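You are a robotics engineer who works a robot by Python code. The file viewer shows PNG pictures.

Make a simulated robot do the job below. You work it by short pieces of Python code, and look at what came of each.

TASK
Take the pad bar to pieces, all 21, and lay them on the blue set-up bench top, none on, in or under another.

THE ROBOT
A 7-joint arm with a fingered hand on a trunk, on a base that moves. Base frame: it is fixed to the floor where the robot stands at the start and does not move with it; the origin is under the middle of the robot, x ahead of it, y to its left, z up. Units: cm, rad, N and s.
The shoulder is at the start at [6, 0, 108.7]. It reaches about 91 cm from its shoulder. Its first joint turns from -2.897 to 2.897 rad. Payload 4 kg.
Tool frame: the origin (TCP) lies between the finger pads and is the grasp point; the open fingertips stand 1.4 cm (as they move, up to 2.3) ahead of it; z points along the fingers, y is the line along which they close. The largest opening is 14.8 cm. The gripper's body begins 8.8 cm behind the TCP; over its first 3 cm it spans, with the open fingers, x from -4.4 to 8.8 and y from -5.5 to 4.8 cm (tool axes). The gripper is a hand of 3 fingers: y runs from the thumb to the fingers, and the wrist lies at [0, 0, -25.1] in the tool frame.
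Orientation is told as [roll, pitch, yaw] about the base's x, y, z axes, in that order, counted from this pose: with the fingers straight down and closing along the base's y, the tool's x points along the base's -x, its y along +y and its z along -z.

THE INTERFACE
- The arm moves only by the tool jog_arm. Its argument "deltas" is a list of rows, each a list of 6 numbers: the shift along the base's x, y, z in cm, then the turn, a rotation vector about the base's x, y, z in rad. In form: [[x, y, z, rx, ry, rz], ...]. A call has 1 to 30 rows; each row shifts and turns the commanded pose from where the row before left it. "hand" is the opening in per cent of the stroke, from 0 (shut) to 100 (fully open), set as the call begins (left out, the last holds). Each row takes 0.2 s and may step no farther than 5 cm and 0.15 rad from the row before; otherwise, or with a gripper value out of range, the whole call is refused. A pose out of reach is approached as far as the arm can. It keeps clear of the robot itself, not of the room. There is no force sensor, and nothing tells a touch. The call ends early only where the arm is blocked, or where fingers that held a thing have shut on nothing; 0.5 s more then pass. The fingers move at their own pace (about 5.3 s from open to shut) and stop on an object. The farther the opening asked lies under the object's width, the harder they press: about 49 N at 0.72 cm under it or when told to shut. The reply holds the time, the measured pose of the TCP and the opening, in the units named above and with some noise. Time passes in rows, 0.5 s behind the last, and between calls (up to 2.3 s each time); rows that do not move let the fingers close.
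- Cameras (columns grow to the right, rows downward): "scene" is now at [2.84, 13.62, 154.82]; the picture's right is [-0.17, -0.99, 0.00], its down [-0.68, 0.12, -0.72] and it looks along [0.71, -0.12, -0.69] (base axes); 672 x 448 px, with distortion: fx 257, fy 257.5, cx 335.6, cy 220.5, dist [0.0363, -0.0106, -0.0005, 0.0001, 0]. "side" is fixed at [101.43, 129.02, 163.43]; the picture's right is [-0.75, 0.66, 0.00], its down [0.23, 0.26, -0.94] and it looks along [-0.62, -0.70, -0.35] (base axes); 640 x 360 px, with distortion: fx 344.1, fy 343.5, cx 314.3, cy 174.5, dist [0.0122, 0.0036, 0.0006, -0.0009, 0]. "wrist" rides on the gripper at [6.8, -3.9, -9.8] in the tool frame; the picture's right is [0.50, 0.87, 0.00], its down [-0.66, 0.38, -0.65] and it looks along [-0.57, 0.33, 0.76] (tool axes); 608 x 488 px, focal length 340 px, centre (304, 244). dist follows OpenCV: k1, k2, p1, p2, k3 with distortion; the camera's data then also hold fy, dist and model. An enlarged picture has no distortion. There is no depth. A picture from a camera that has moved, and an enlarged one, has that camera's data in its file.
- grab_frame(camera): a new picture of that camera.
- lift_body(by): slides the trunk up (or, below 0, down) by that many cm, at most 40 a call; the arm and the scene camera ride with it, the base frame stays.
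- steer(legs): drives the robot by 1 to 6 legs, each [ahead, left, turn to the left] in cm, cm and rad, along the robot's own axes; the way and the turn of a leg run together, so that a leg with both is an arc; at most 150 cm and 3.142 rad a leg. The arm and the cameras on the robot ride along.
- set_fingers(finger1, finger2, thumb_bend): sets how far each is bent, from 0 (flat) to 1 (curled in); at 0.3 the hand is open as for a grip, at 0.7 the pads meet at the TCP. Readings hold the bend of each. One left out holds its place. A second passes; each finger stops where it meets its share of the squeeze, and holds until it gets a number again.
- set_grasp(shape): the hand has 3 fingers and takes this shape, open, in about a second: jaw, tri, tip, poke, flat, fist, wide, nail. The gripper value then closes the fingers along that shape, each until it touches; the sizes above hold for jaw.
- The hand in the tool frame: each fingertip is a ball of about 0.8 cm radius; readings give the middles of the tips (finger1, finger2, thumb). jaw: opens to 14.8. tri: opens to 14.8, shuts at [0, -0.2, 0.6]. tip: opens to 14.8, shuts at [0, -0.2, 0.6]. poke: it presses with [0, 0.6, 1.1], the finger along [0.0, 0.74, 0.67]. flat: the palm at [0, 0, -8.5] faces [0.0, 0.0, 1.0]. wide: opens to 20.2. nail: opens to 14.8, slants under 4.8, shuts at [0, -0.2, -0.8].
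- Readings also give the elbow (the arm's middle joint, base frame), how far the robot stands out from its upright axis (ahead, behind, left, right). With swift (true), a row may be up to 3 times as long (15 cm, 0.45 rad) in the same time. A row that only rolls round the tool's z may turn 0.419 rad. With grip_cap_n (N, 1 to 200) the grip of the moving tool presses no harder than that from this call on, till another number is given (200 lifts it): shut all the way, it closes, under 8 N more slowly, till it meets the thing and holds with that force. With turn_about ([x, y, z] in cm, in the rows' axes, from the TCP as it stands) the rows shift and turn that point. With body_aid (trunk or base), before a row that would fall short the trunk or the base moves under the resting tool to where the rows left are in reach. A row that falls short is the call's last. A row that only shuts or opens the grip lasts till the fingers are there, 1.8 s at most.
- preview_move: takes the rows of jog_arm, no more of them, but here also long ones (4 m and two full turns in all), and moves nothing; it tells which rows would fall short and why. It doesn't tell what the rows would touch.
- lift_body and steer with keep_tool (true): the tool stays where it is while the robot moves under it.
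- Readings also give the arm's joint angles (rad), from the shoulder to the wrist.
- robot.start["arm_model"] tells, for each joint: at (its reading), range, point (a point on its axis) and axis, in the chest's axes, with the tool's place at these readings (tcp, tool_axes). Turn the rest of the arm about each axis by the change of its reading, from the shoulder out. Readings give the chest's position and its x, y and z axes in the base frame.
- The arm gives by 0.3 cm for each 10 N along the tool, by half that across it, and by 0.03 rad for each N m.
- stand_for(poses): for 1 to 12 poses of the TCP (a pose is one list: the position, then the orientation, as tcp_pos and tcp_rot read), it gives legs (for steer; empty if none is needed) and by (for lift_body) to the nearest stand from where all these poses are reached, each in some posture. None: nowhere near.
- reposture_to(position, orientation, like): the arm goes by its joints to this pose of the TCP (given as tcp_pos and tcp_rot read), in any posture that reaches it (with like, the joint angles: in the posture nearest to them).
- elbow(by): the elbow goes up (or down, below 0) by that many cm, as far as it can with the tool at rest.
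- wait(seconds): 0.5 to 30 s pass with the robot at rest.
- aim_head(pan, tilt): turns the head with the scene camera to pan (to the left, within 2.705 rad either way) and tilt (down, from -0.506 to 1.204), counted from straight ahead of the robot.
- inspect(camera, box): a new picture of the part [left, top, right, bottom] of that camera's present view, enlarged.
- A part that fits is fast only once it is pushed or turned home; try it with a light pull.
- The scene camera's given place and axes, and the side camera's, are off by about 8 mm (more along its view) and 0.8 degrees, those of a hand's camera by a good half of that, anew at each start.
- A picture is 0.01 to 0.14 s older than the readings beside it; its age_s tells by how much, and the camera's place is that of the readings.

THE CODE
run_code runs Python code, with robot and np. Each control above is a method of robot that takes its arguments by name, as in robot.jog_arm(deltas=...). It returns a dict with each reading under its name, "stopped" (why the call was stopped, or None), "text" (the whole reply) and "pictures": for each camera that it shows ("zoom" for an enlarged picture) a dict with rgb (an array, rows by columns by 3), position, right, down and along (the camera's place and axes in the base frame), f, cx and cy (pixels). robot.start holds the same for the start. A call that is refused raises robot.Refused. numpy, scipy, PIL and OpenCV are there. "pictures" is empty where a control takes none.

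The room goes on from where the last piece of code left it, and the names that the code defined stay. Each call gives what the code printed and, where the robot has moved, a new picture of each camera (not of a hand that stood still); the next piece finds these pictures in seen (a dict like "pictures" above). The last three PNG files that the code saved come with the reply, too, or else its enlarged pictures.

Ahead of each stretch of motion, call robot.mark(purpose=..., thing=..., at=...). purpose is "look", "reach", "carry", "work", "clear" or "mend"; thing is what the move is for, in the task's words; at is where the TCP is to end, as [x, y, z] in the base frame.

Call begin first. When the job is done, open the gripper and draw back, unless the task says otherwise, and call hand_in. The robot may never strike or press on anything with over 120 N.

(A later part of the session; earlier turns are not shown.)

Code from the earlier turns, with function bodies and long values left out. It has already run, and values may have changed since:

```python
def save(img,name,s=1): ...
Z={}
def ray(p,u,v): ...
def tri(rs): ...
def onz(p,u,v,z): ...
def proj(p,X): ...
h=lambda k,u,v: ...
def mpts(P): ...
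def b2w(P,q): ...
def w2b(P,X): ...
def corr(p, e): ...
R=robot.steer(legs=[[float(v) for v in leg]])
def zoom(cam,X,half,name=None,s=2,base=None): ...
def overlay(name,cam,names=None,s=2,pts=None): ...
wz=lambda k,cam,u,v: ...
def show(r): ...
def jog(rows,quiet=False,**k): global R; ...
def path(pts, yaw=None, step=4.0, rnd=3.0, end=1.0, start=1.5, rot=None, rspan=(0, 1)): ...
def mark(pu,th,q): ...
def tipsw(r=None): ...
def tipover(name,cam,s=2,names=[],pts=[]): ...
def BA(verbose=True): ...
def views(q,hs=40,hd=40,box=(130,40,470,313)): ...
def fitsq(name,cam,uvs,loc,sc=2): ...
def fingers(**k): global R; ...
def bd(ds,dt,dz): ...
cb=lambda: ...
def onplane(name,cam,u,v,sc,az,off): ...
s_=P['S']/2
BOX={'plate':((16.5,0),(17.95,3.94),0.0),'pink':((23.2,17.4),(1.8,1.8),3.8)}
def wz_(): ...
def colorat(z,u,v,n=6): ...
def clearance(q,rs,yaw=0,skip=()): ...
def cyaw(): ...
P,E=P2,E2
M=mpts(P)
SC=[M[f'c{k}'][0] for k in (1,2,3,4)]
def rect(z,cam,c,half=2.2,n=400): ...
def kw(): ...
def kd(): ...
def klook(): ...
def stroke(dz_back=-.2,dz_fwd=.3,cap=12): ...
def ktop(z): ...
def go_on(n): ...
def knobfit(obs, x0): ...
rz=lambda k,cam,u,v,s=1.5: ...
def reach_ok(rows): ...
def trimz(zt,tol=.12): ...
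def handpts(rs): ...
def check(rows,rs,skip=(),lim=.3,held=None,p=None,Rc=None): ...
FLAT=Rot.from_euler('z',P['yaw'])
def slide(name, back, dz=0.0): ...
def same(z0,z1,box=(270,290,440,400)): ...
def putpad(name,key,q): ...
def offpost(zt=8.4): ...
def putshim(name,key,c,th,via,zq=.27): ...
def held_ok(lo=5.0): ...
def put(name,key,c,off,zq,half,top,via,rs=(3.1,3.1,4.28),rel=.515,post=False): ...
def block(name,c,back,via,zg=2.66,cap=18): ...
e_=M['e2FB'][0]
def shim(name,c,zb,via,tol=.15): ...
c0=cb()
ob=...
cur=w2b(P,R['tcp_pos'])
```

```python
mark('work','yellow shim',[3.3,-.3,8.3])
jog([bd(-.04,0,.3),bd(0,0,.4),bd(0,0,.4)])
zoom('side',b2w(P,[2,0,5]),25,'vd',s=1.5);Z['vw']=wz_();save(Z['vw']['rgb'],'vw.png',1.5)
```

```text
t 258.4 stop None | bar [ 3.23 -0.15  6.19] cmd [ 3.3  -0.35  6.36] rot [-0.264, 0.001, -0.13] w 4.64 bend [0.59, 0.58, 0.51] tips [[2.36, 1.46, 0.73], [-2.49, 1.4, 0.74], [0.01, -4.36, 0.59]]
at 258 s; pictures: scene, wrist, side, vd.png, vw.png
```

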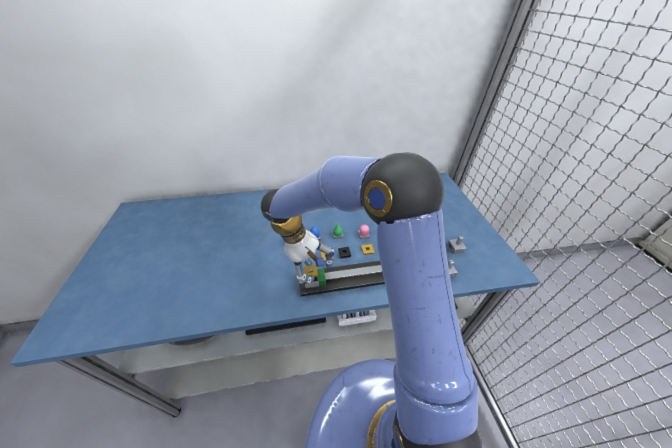

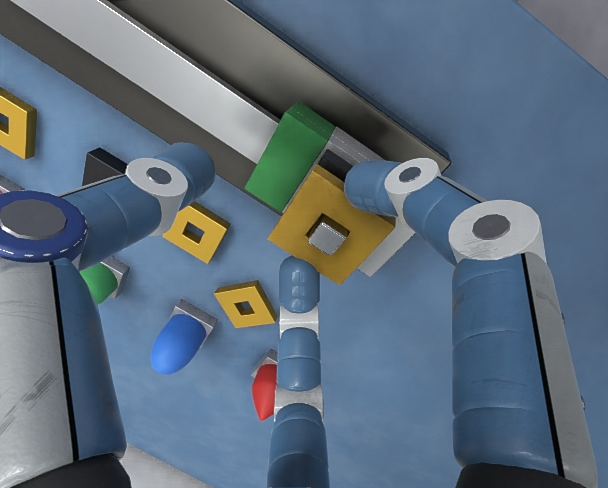

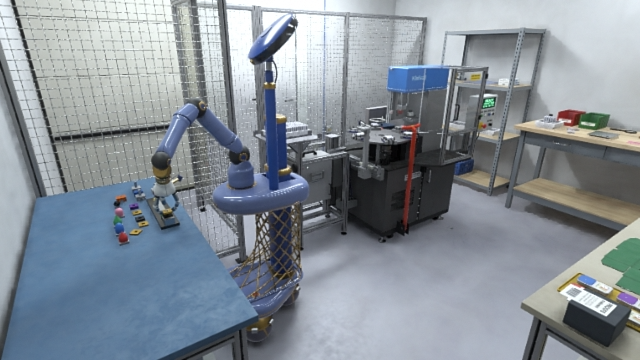

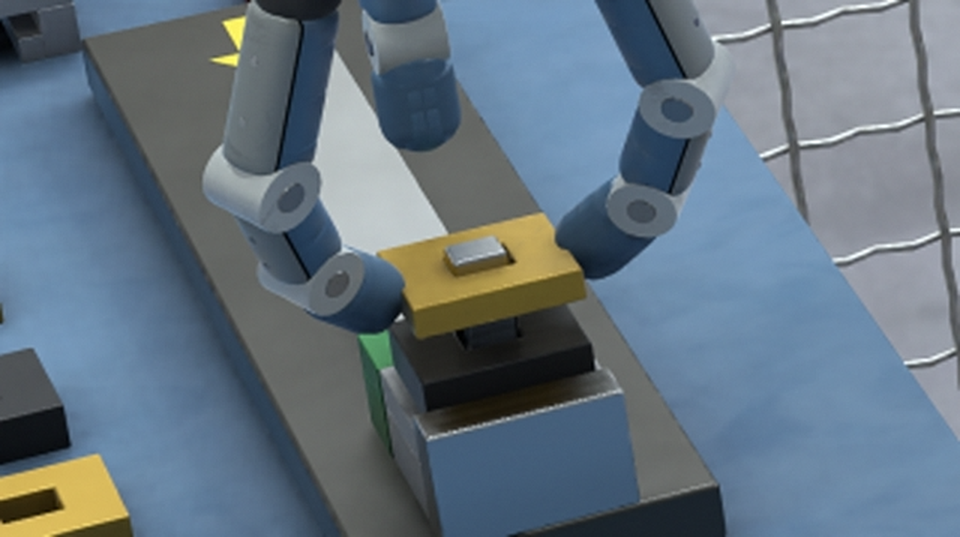

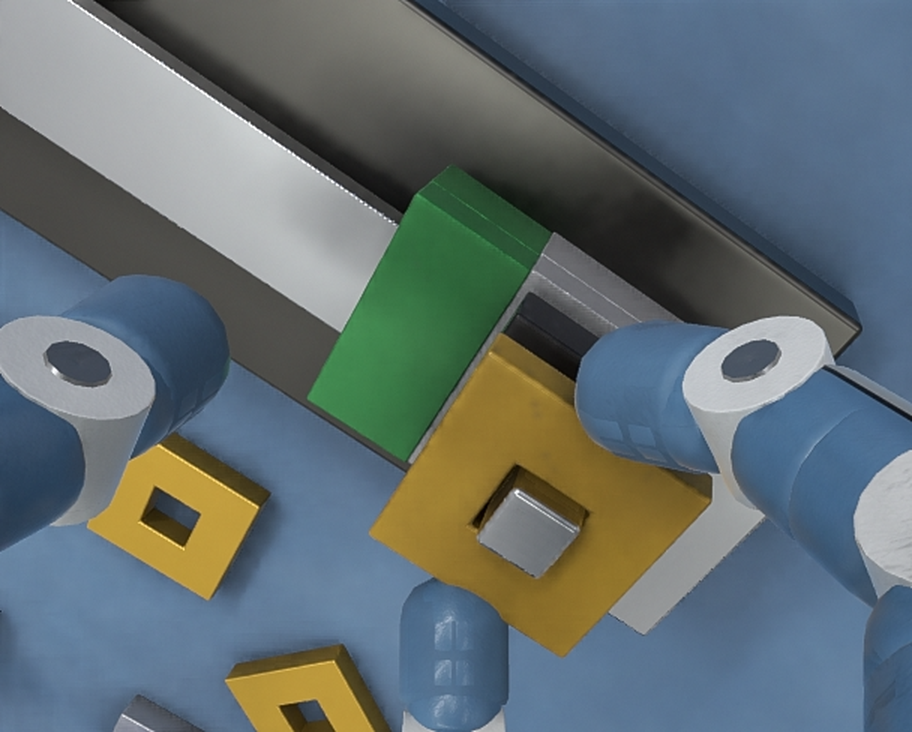

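```python
offpost(8.5);BOX['st1']=((SC[0],0),(1.86,1.86),3.6)
putshim('yellow shim','y1',(-4.5,9.2),.8,lambda q:[[1.2,5,8.8],[q[0],q[1],6]],zq=.27)
c0=cb()
def shim(name,c,zb,via,tol=.15,t=-.3):
    g=[c+1.2,t,zb+1.1]
    mark('reach',name,g)
    rows=path(via(g)+[g],end=.6,start=1,rnd=2.2,step=4.6)
    jog(reach_ok(check(rows,[4.28])),grip_cap_n=10,hand=47)
    assert min(abs(t[0]) for t in R['fingertips'][:2])>3.3
    trimz(zb+1.01,tol)
    fingers(finger1=.615,finger2=.615);print(w2b(P,tipsw()))
    mark('work',name,[g[0],g[1],8.5])
    jog([bd(-.04,0,.3),bd(0,0,.4),bd(0,0,.4)])
    zoom('side',b2w(P,[c,0,5]),25,'vd',s=1.5);Z['vw']=wz_();save(Z['vw']['rgb'],'vw.png',1.5)
shim('black shim',SC[0]+.15,3.1,lambda g:[[c0[0],c0[1],5],[g[0]-1,5,9],[g[0],g[1],9]],tol=.17)
```

```text
t 259.2 stop None | bar [ 3.26 -0.2   8.46] cmd [ 3.34 -0.35  8.5 ] rot [-0.264, 0.001, -0.131] w 4.64 bend [0.59, 0.58, 0.51] tips [[2.36, 1.46, 0.73], [-2.49, 1.4, 0.74], [0.01, -4.36, 0.59]]
same 8.666666666666666
  clear {}
  clear {'held/post1': 0.8, 'post1': 0.97}
t 261.8 stop None | bar [-3.38  9.27  0.3 ] cmd [-3.35  9.1   0.27] rot [-0.264, 0.001, -0.13] w 4.64 bend [0.59, 0.58, 0.51] tips [[2.36, 1.46, 0.73], [-2.49, 1.4, 0.74], [0.01, -4.36, 0.59]]
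t 262.9 stop None | bar [-3.38  9.26  0.34] cmd [-3.35  9.1   0.27] rot [-0.264, 0.001, -0.13] w 5.25 bend [0.55, 0.55, 0.51] tips [[2.92, 1.77, 0.6], [-3.06, 1.72, 0.67], [0.01, -4.36, 0.59]]
  clear {'y1': 0.86, 'post1': 1.16, 'st1': 0.63, 'blocks': 0.48, 'stop': 0.99}
t 265.0 stop None | bar [ 3.33 -0.17  4.05] cmd [ 3.36 -0.3   4.2 ] rot [-0.264, 0.003, -0.131] w 6.94 bend [0.51, 0.51, 0.51] tips [[3.7, 2.11, 0.6], [-3.66, 2.11, 0.56], [0.01, -4.36, 0.59]]
t 266.2 stop None | bar [ 3.3  -0.14  4.07] cmd [ 3.36 -0.3   4.2 ] rot [-0.264, 0.001, -0.13] w 4.65 bend [0.59, 0.58, 0.51] tips [[2.5, 1.39, 0.64], [-2.56, 1.37, 0.66], [0.01, -4.36, 0.59]]
[[ 2.12 -2.64  3.1 ]
 [ 2.15  2.42  3.08]
 [ 7.66 -0.15  4.64]]
t 267.1 stop None | bar [ 3.18 -0.1   5.37] cmd [ 3.32 -0.3   5.3 ] rot [-0.264, 0.001, -0.13] w 4.7 bend [0.59, 0.58, 0.51] tips [[2.52, 1.35, 0.69], [-2.45, 1.48, 0.73], [0.01, -4.36, 0.59]]
at 267 s; pictures: scene, wrist, side, cmp.png, vd.png, vw.png
```

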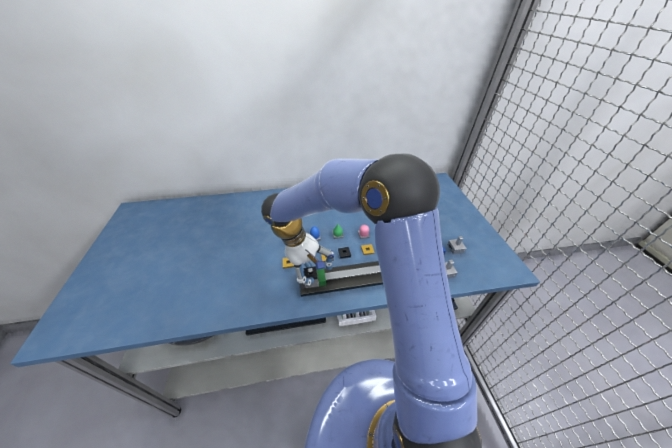

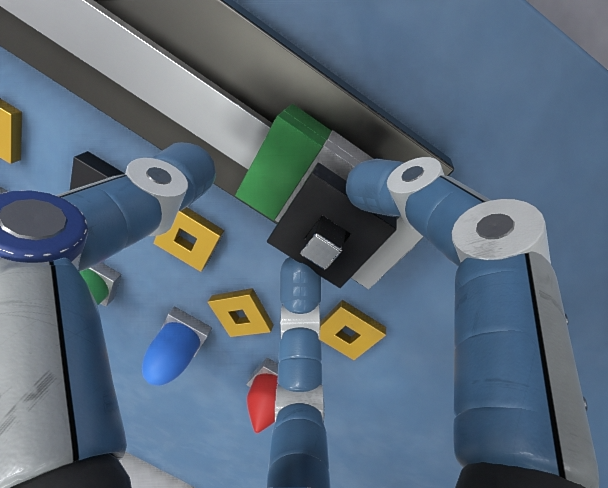

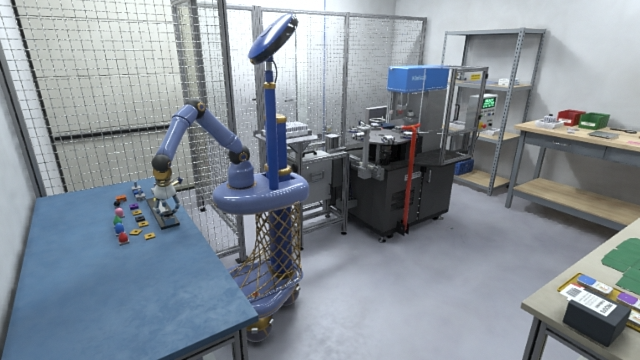

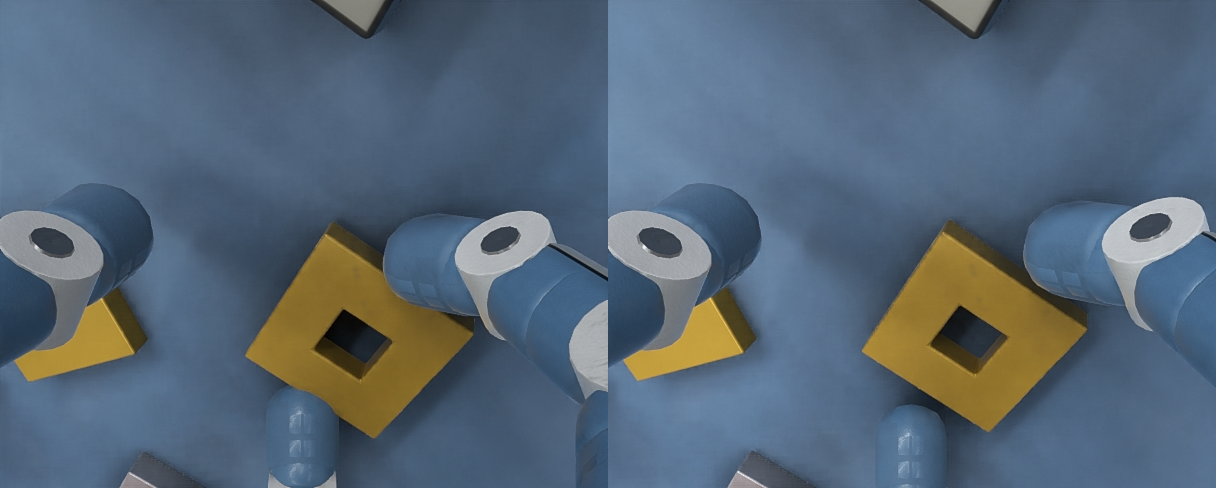

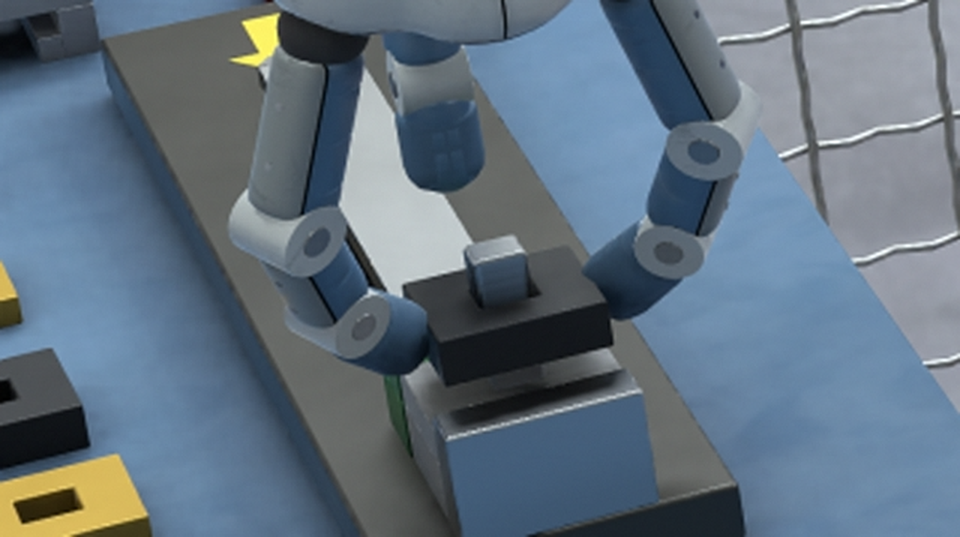

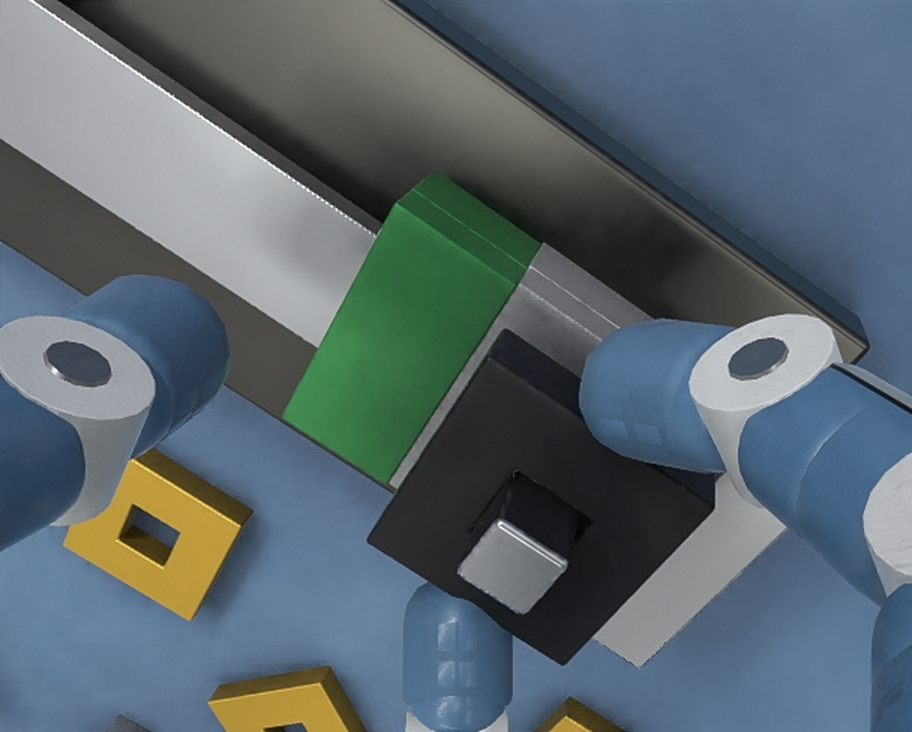

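```python
offpost(8.5);del BOX['st1']
putshim('black shim','k1',(-10.3,1.5),1.2,lambda q:[[-4,.8,8.7],[q[0],q[1],6]],zq=.27)
zoom('scene',b2w(P,[4,0,3]),32,'vs',s=2)
```

```text
t 268.2 stop None | bar [ 3.05 -0.13  8.46] cmd [ 3.36 -0.3   8.5 ] rot [-0.264, 0.001, -0.131] w 4.7 bend [0.59, 0.58, 0.51] tips [[2.52, 1.35, 0.69], [-2.45, 1.48, 0.73], [0.01, -4.36, 0.59]]
same 6.333333333333333
  clear {}
  clear {'post1': 1.48, 'held/post1': 0.79}
t 270.9 stop None | bar [-9.23  1.68  0.16] cmd [-9.15  1.4   0.27] rot [-0.264, 0.001, -0.13] w 4.7 bend [0.59, 0.58, 0.51] tips [[2.52, 1.35, 0.69], [-2.45, 1.48, 0.73], [0.01, -4.36, 0.59]]
t 271.8 stop None | bar [-9.22  1.68  0.2 ] cmd [-9.15  1.4   0.27] rot [-0.264, 0.001, -0.13] w 5.26 bend [0.55, 0.55, 0.51] tips [[3.06, 1.74, 0.55], [-3.08, 1.76, 0.67], [0.01, -4.36, 0.59]]
at 272 s; pictures: scene, wrist, side, cmp.png, vs.png
```

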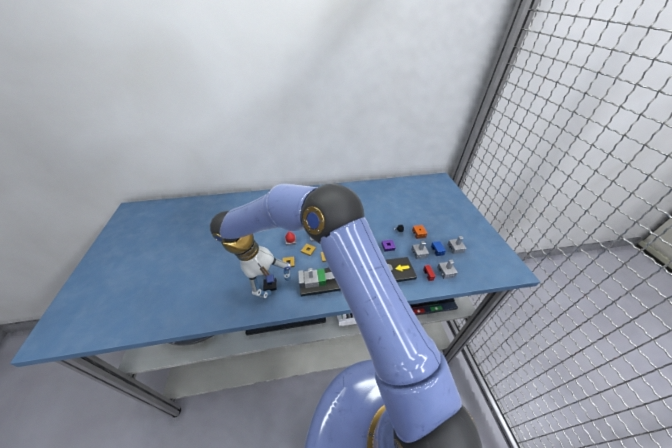

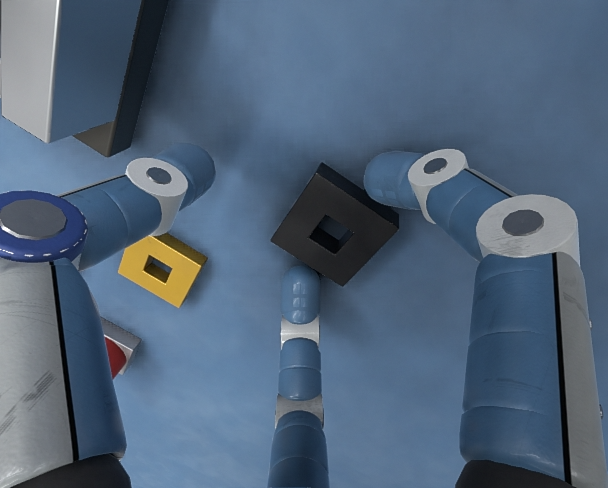

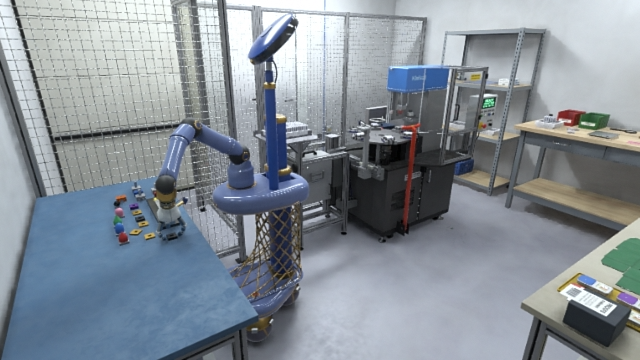

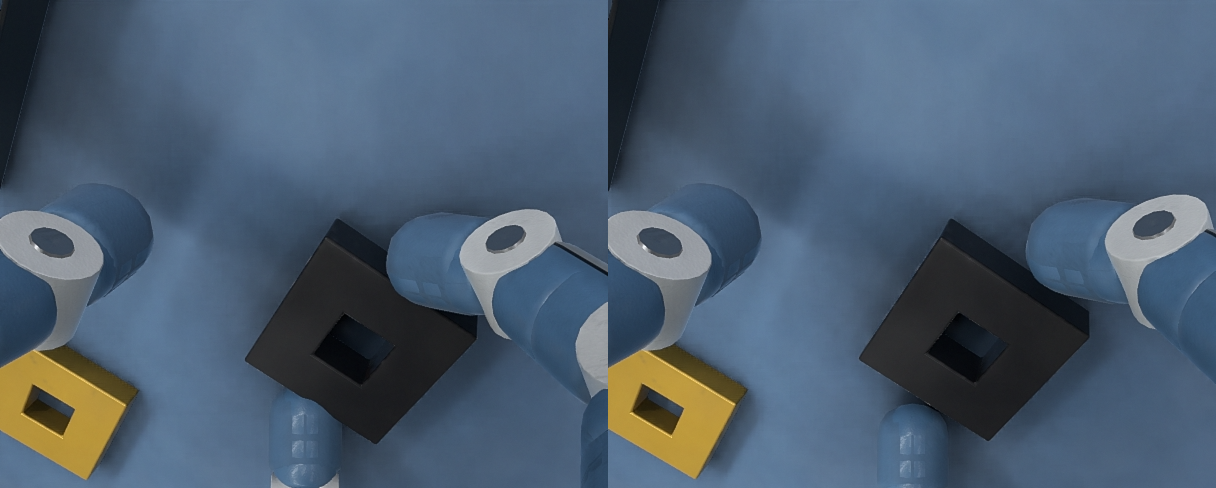

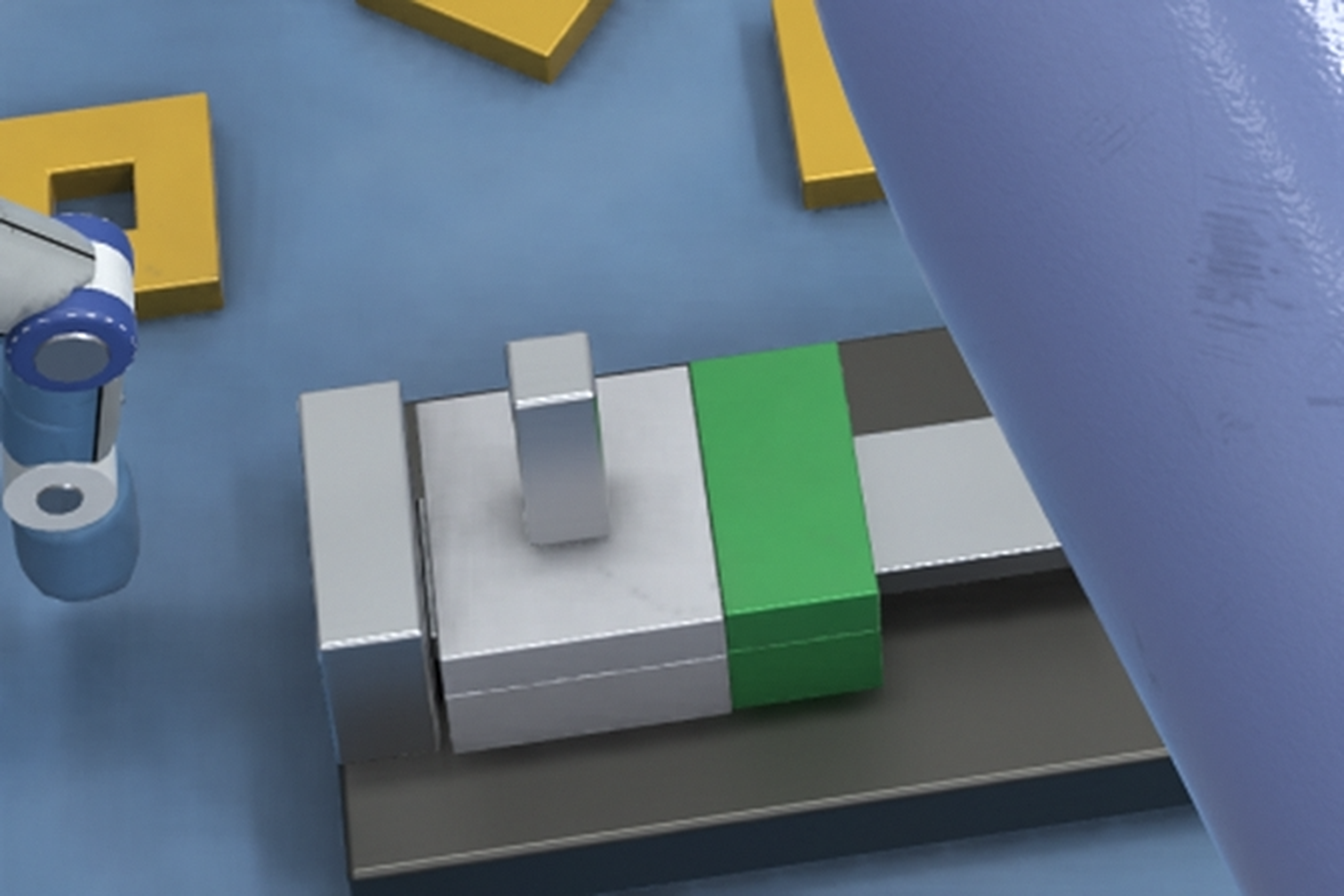

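```python
ps=corr(Z['vs'],E['scene']);X=np.array([w2b(P,onz(ps,u/2,v/2,P['z0']+2.4)) for u,v in [(442,660),(724,616),(878,592)]]);print(X)
BOX['blocks']=((3.22,0),(3.22,2.17),2.4);BOX['post1']=((SC[0]+.18,0),(.58,.58),5.8)
def block(name,c,back,via,zg=2.66,cap=18,t=-.24):
    g=[c+1.42,t,zg]
    mark('reach',name,g)
    rows=path(via(g)+[g],end=.6,start=1,rnd=2.2,step=4.6)
    jog(reach_ok(check(rows,[4.28])),grip_cap_n=cap,hand=47)
    assert min(abs(t[0]) for t in R['fingertips'][:2])>3.3
    fingers(finger1=.6,finger2=.6);print(w2b(P,tipsw()));held_ok()
    slide(name,back);held_ok()
    zoom('scene',b2w(P,[18,0,3]),75,'vs',s=1.5);Z['vw']=wz_();save(Z['vw']['rgb'],'vw.png',1.2)
c0=cb()
block('green spacer',5.34,4.2,lambda g:[[c0[0],c0[1],7.5],[g[0]-5,g[1],8.4],[g[0],g[1],7]],zg=2.58,cap=14)
```

```text
[[ 0.21 -2.25  2.4 ]
 [ 4.18 -2.2   2.4 ]
 [ 6.36 -2.18  2.4 ]]
  clear {'k1': 0.83, 'blocks': 0.38, 'rail': 0.64, 'plate': 0.53}
t 274.2 stop None | bar [6.72 0.1  2.53] cmd [ 6.76 -0.24  2.58] rot [-0.264, 0.001, -0.13] w 6.88 bend [0.51, 0.52, 0.51] tips [[3.74, 2.11, 0.59], [-3.48, 2.12, 0.58], [0.01, -4.36, 0.59]]
t 275.4 stop None | bar [6.72 0.1  2.54] cmd [ 6.76 -0.24  2.58] rot [-0.264, 0.001, -0.13] w 4.89 bend [0.57, 0.57, 0.51] tips [[2.78, 1.4, 0.73], [-2.65, 1.47, 0.68], [0.01, -4.36, 0.59]]
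[[ 5.56 -2.68  1.48]
 [ 5.48  2.75  1.5 ]
 [11.09  0.09  3.11]]
t 279.0 stop None | bar [32.18 -0.03  4.15] cmd [32.26 -0.24  4.18] rot [-0.263, 0.001, -0.13] w 5.04 bend [0.57, 0.57, 0.51] tips [[2.83, 1.68, 0.77], [-2.76, 1.61, 0.64], [0.01, -4.36, 0.59]]
at 279 s; pictures: scene, wrist, side, vs.png, vw.png
```

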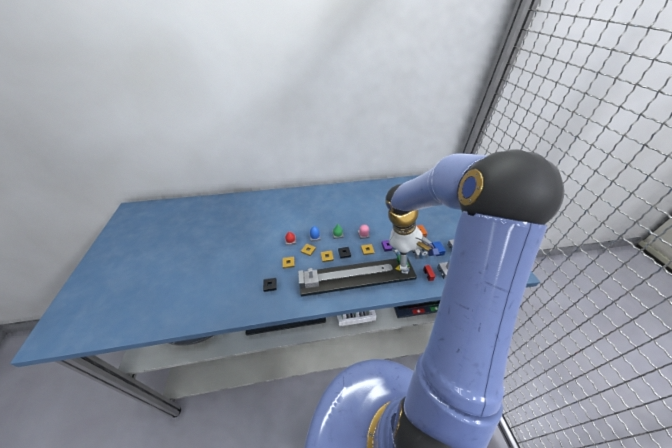

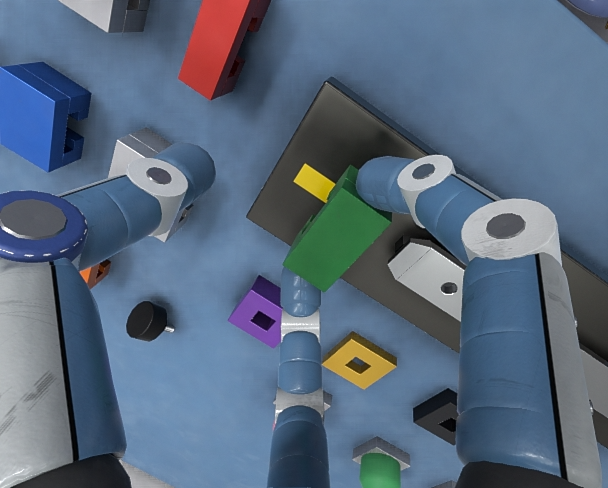

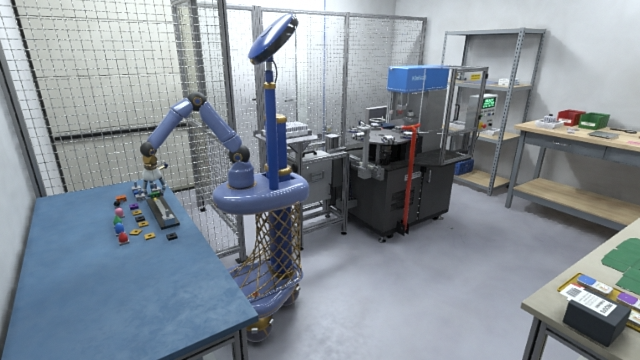

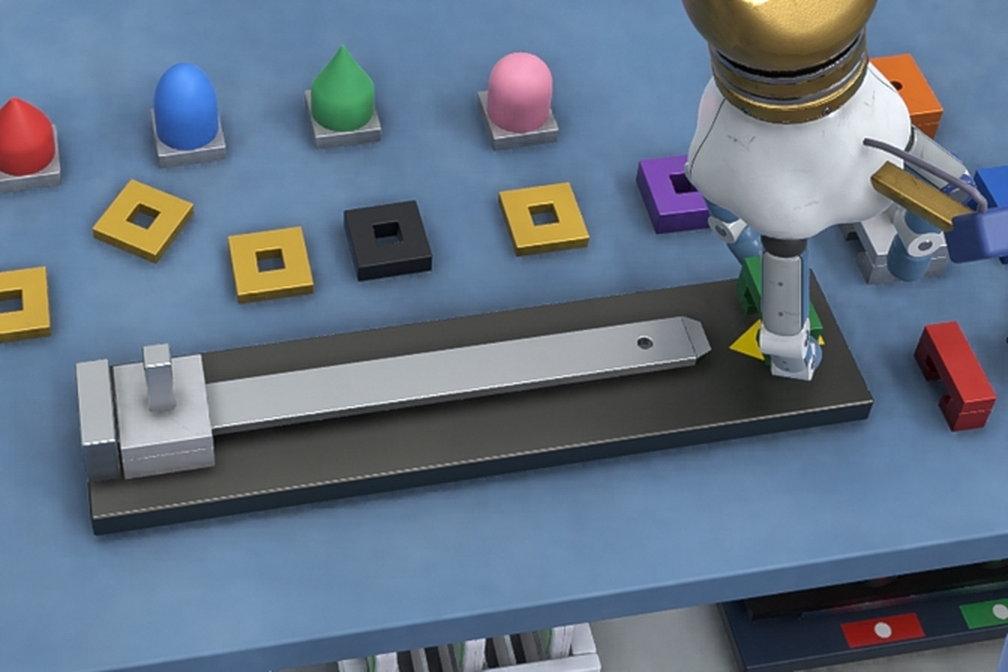

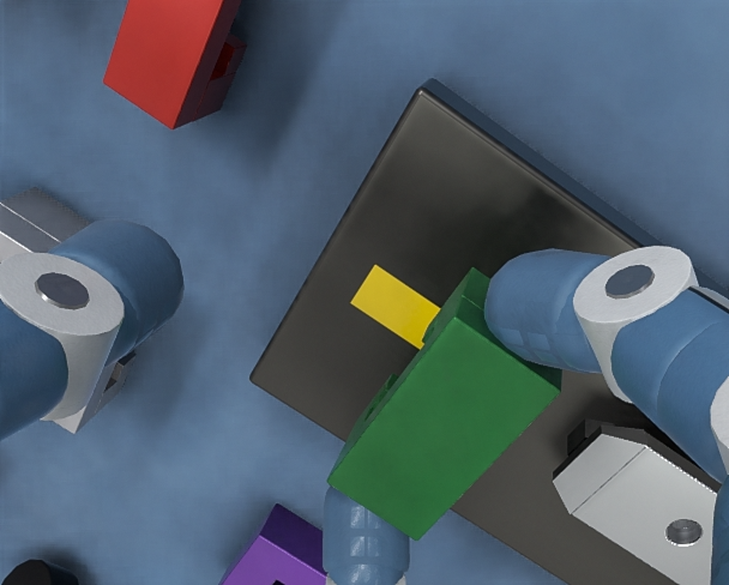

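```python
BOX['blocks']=((2.15,0),(2.15,2.17),2.4)
put('green spacer','gs',(51,-3.0),1.4,.95,(1.12,2.17),2.4,lambda q:[[37,-1.5,7.7],[q[0],q[1],7.7]])
c0=cb()
block('carrier',SC[0]+.2,.2,lambda g:[[c0[0],c0[1],7.5],[g[0]+5,g[1],8.0],[g[0],g[1],6]],t=-.3)
```

```text
clear {}
  clear {'held/c2p': 0.95}
t 281.6 stop None | bar [52.47 -2.97  0.97] cmd [52.4  -3.1   0.95] rot [-0.264, 0.001, -0.13] w 5.04 bend [0.57, 0.57, 0.51] tips [[2.83, 1.68, 0.77], [-2.76, 1.61, 0.64], [0.01, -4.36, 0.59]]
t 282.6 stop None | bar [52.45 -2.98  1.01] cmd [52.4  -3.1   0.95] rot [-0.264, 0.001, -0.13] w 5.93 bend [0.51, 0.51, 0.51] tips [[3.71, 2.24, 0.58], [-3.68, 2.23, 0.58], [0.01, -4.36, 0.59]]
  clear {'gs': 0.52, 'blocks': 0.32, 'stop': 1.14, 'rail': 0.72, 'plate': 0.61}
t 286.3 stop None | bar [ 3.59 -0.08  2.66] cmd [ 3.63 -0.3   2.66] rot [-0.264, 0.001, -0.13] w 6.96 bend [0.51, 0.51, 0.51] tips [[3.74, 2.09, 0.59], [-3.68, 2.23, 0.58], [0.01, -4.36, 0.59]]
t 287.5 stop None | bar [ 3.64 -0.08  2.62] cmd [ 3.63 -0.3   2.66] rot [-0.264, 0.001, -0.13] w 4.76 bend [0.58, 0.57, 0.51] tips [[2.7, 1.42, 0.68], [-2.78, 1.41, 0.72], [0.01, -4.36, 0.59]]
[[ 2.45 -2.78  1.6 ]
 [ 2.47  2.7   1.56]
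 [ 8.   -0.09  3.19]]
t 291.8 stop None | bar [33.05 -0.23  4.31] cmd [33.13 -0.3   4.26] rot [-0.264, 0.001, -0.13] w 4.94 bend [0.57, 0.56, 0.51] tips [[2.61, 1.56, 0.79], [-2.74, 1.67, 0.82], [0.01, -4.36, 0.59]]
at 292 s; pictures: scene, wrist, side, cmp.png, vs.png, vw.png
```

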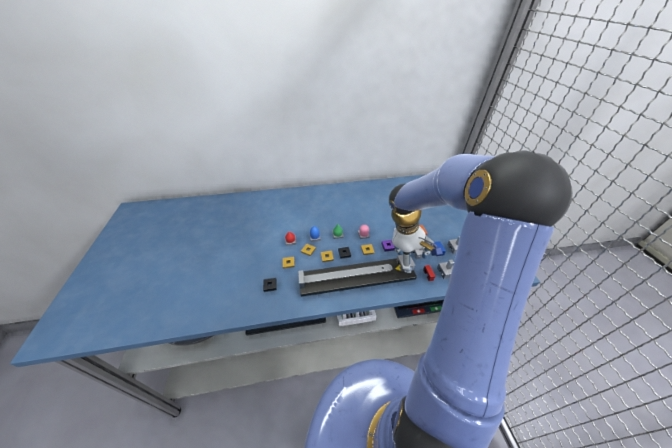

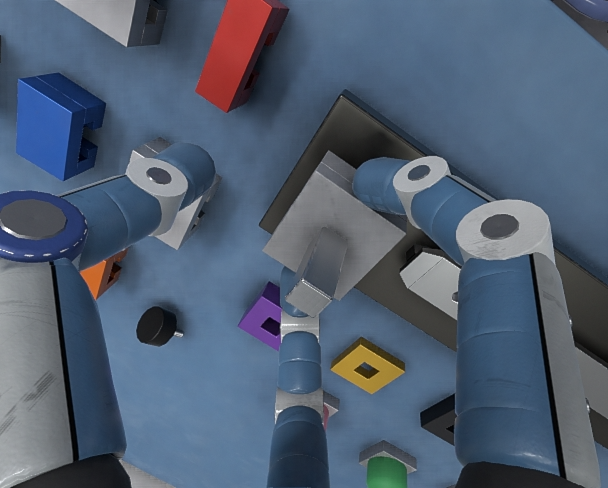

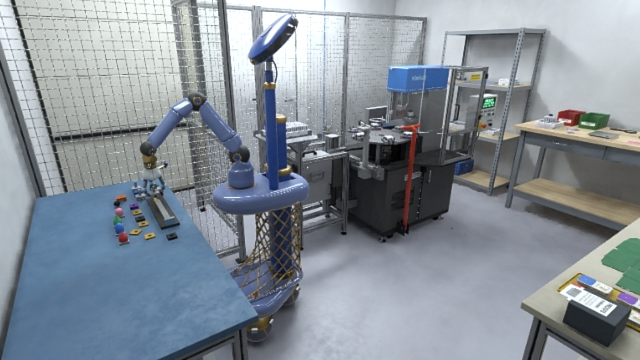

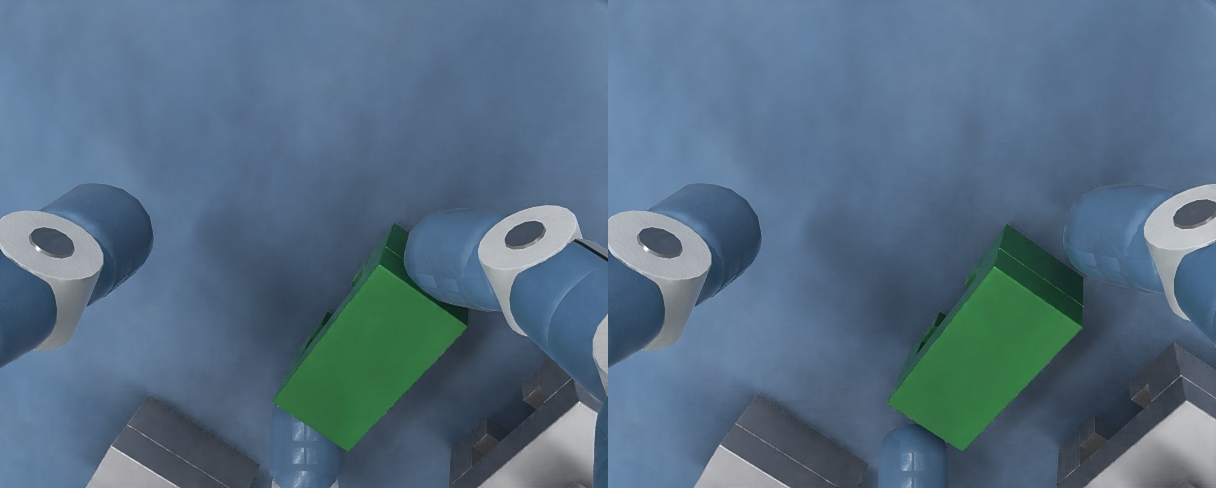

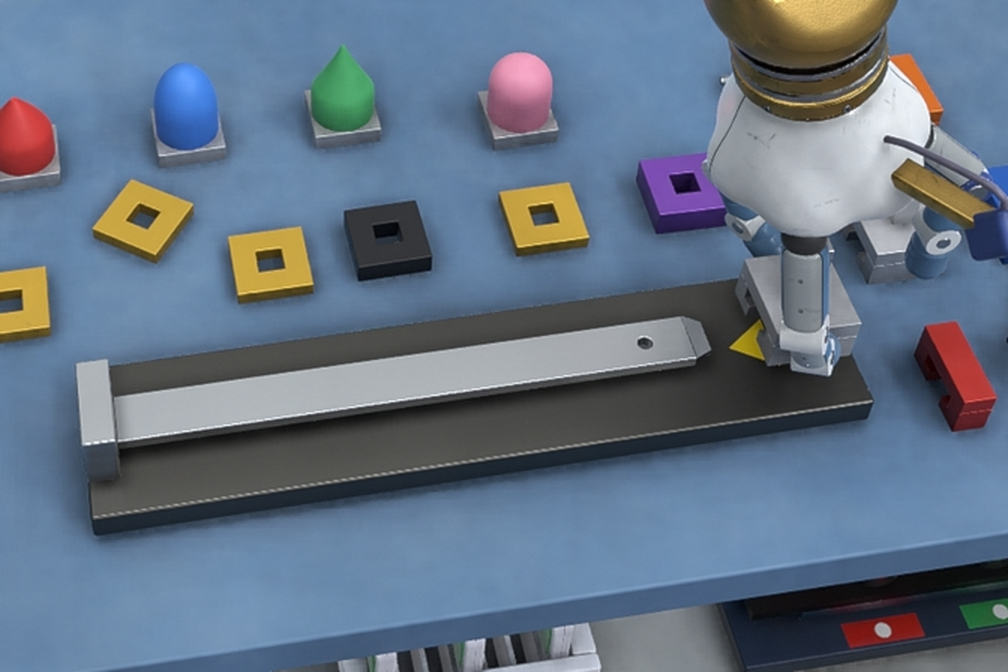

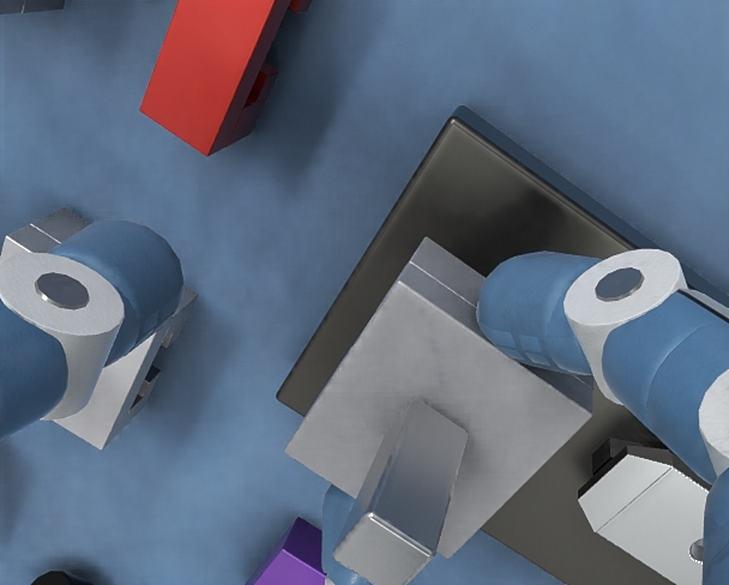

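```python
del BOX['blocks'],BOX['post1']
put('carrier','c1',(57,-3.0),1.38,1.02,(2.0,2.17),2.4,lambda q:[[37,-1.5,7.9],[q[0]-3,q[1],7.8],[q[0],q[1],5.2]],post=True)
c0=cb();q=[38,-19,32]
mark('clear','carrier',q)
jog(check(path([[c0[0],c0[1],8]],end=3,start=1),4.28))
rows=path([[c0[0]-1,c0[1]-1,13],q],rot=FLAT,start=3,step=4.6,rnd=4)
jog(reach_ok(check(rows,[4.28,6,8.2])),hand=100)
zoom('scene',b2w(P,[5,8,0]),75,'a',s=2);zoom('scene',b2w(P,[42,6,0]),75,'b',s=2);zoom('side',b2w(P,[20,8,0]),62,'c',s=2)
```

```text
clear {}
  clear {'held/c2p': 1.01}
t 294.5 stop None | bar [58.26 -2.82  1.08] cmd [58.38 -3.1   1.02] rot [-0.264, 0.001, -0.13] w 4.94 bend [0.57, 0.56, 0.51] tips [[2.61, 1.56, 0.79], [-2.8, 1.74, 0.78], [0.01, -4.36, 0.59]]
t 295.3 stop None | bar [58.37 -2.83  0.94] cmd [58.38 -3.1   1.02] rot [-0.264, 0.001, -0.13] w 5.94 bend [0.51, 0.5, 0.51] tips [[3.75, 2.17, 0.7], [-3.83, 2.21, 0.66], [0.01, -4.36, 0.59]]
  clear {'c1': 0.52}
t 296.4 stop None | bar [58.26 -2.94  7.99] cmd [58.38 -3.1   8.  ] rot [-0.264, 0.0, -0.13] w 5.94 bend [0.51, 0.51, 0.51] tips [[3.85, 2.17, 0.54], [-3.83, 2.21, 0.66], [0.01, -4.36, 0.59]]
  clear {}
t 298.7 stop None | bar [ 37.84 -18.9   31.9 ] cmd [ 38. -19.  32.] rot [-0.002, -0.005, -0.13] w 14.74 bend [0.3, 0.3, 0.3] tips [[7.08, 4.15, 0.6], [-7.06, 4.1, 0.6], [0.05, -8.22, 0.6]]
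at 299 s; pictures: scene, wrist, side, a.png, b.png, c.png
```

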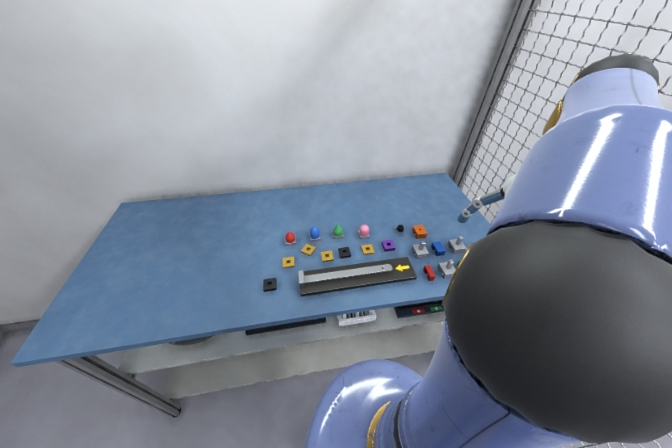

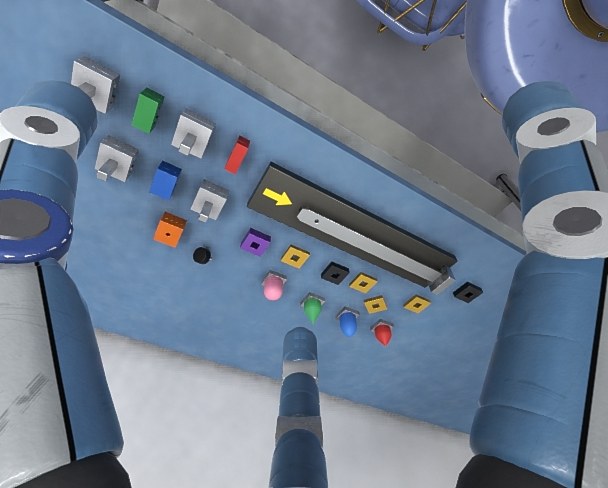

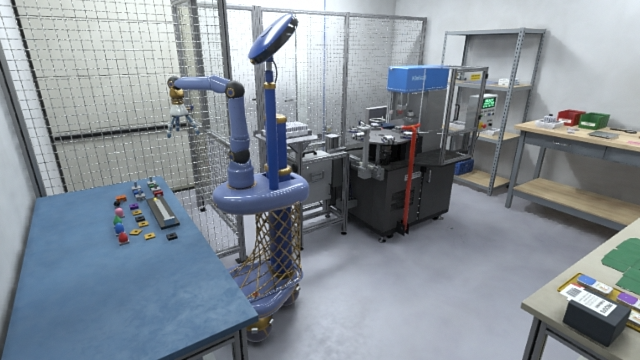

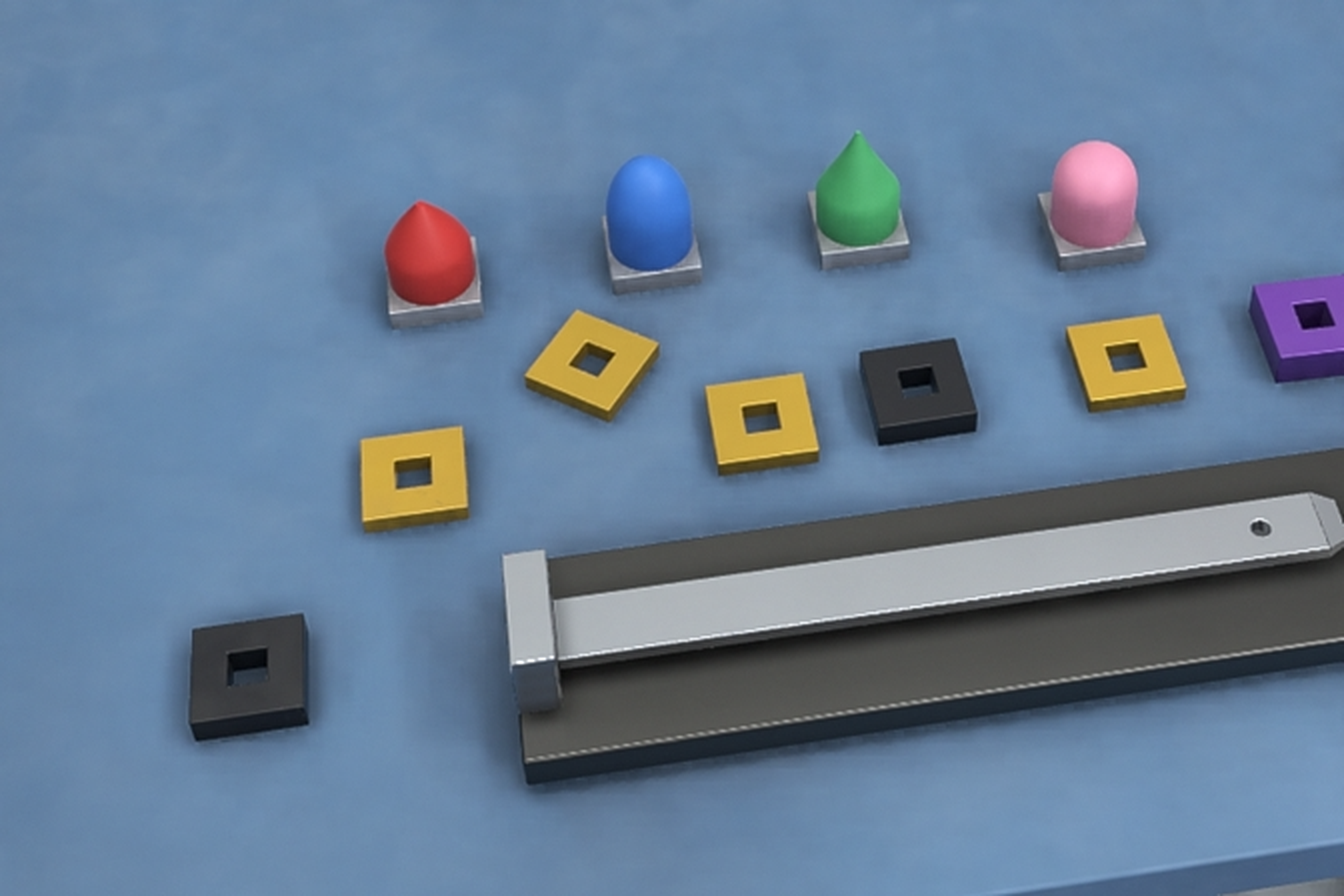

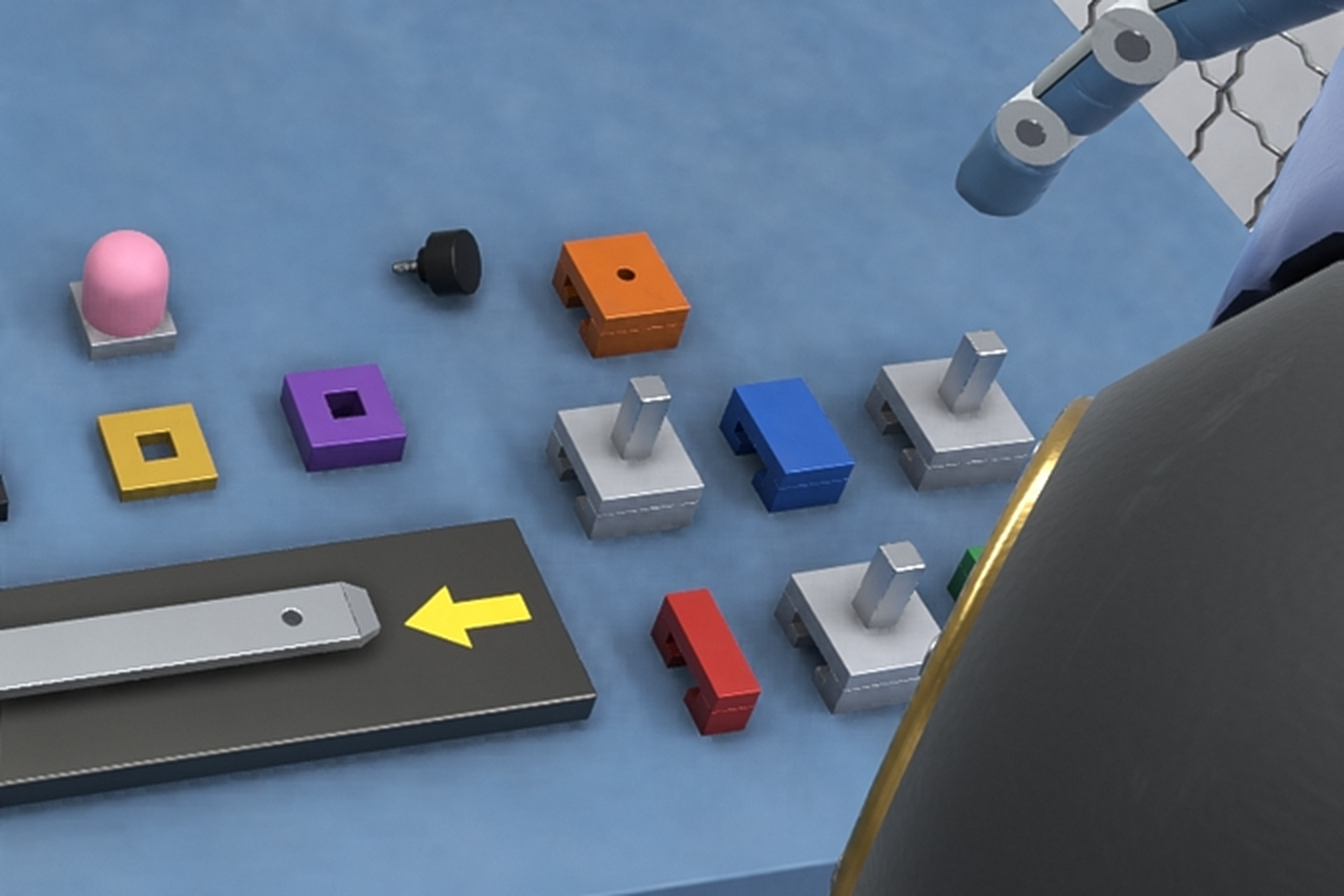

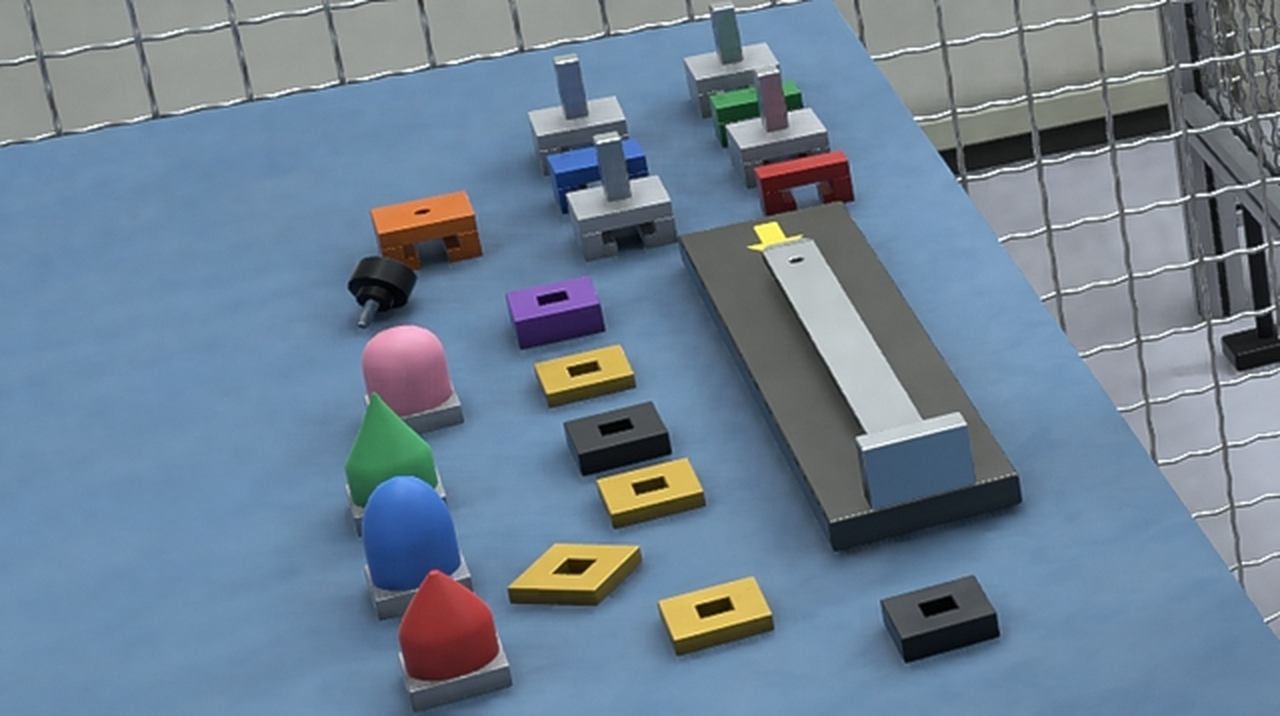

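Request:
hand_in()

```text
Handed in.
```

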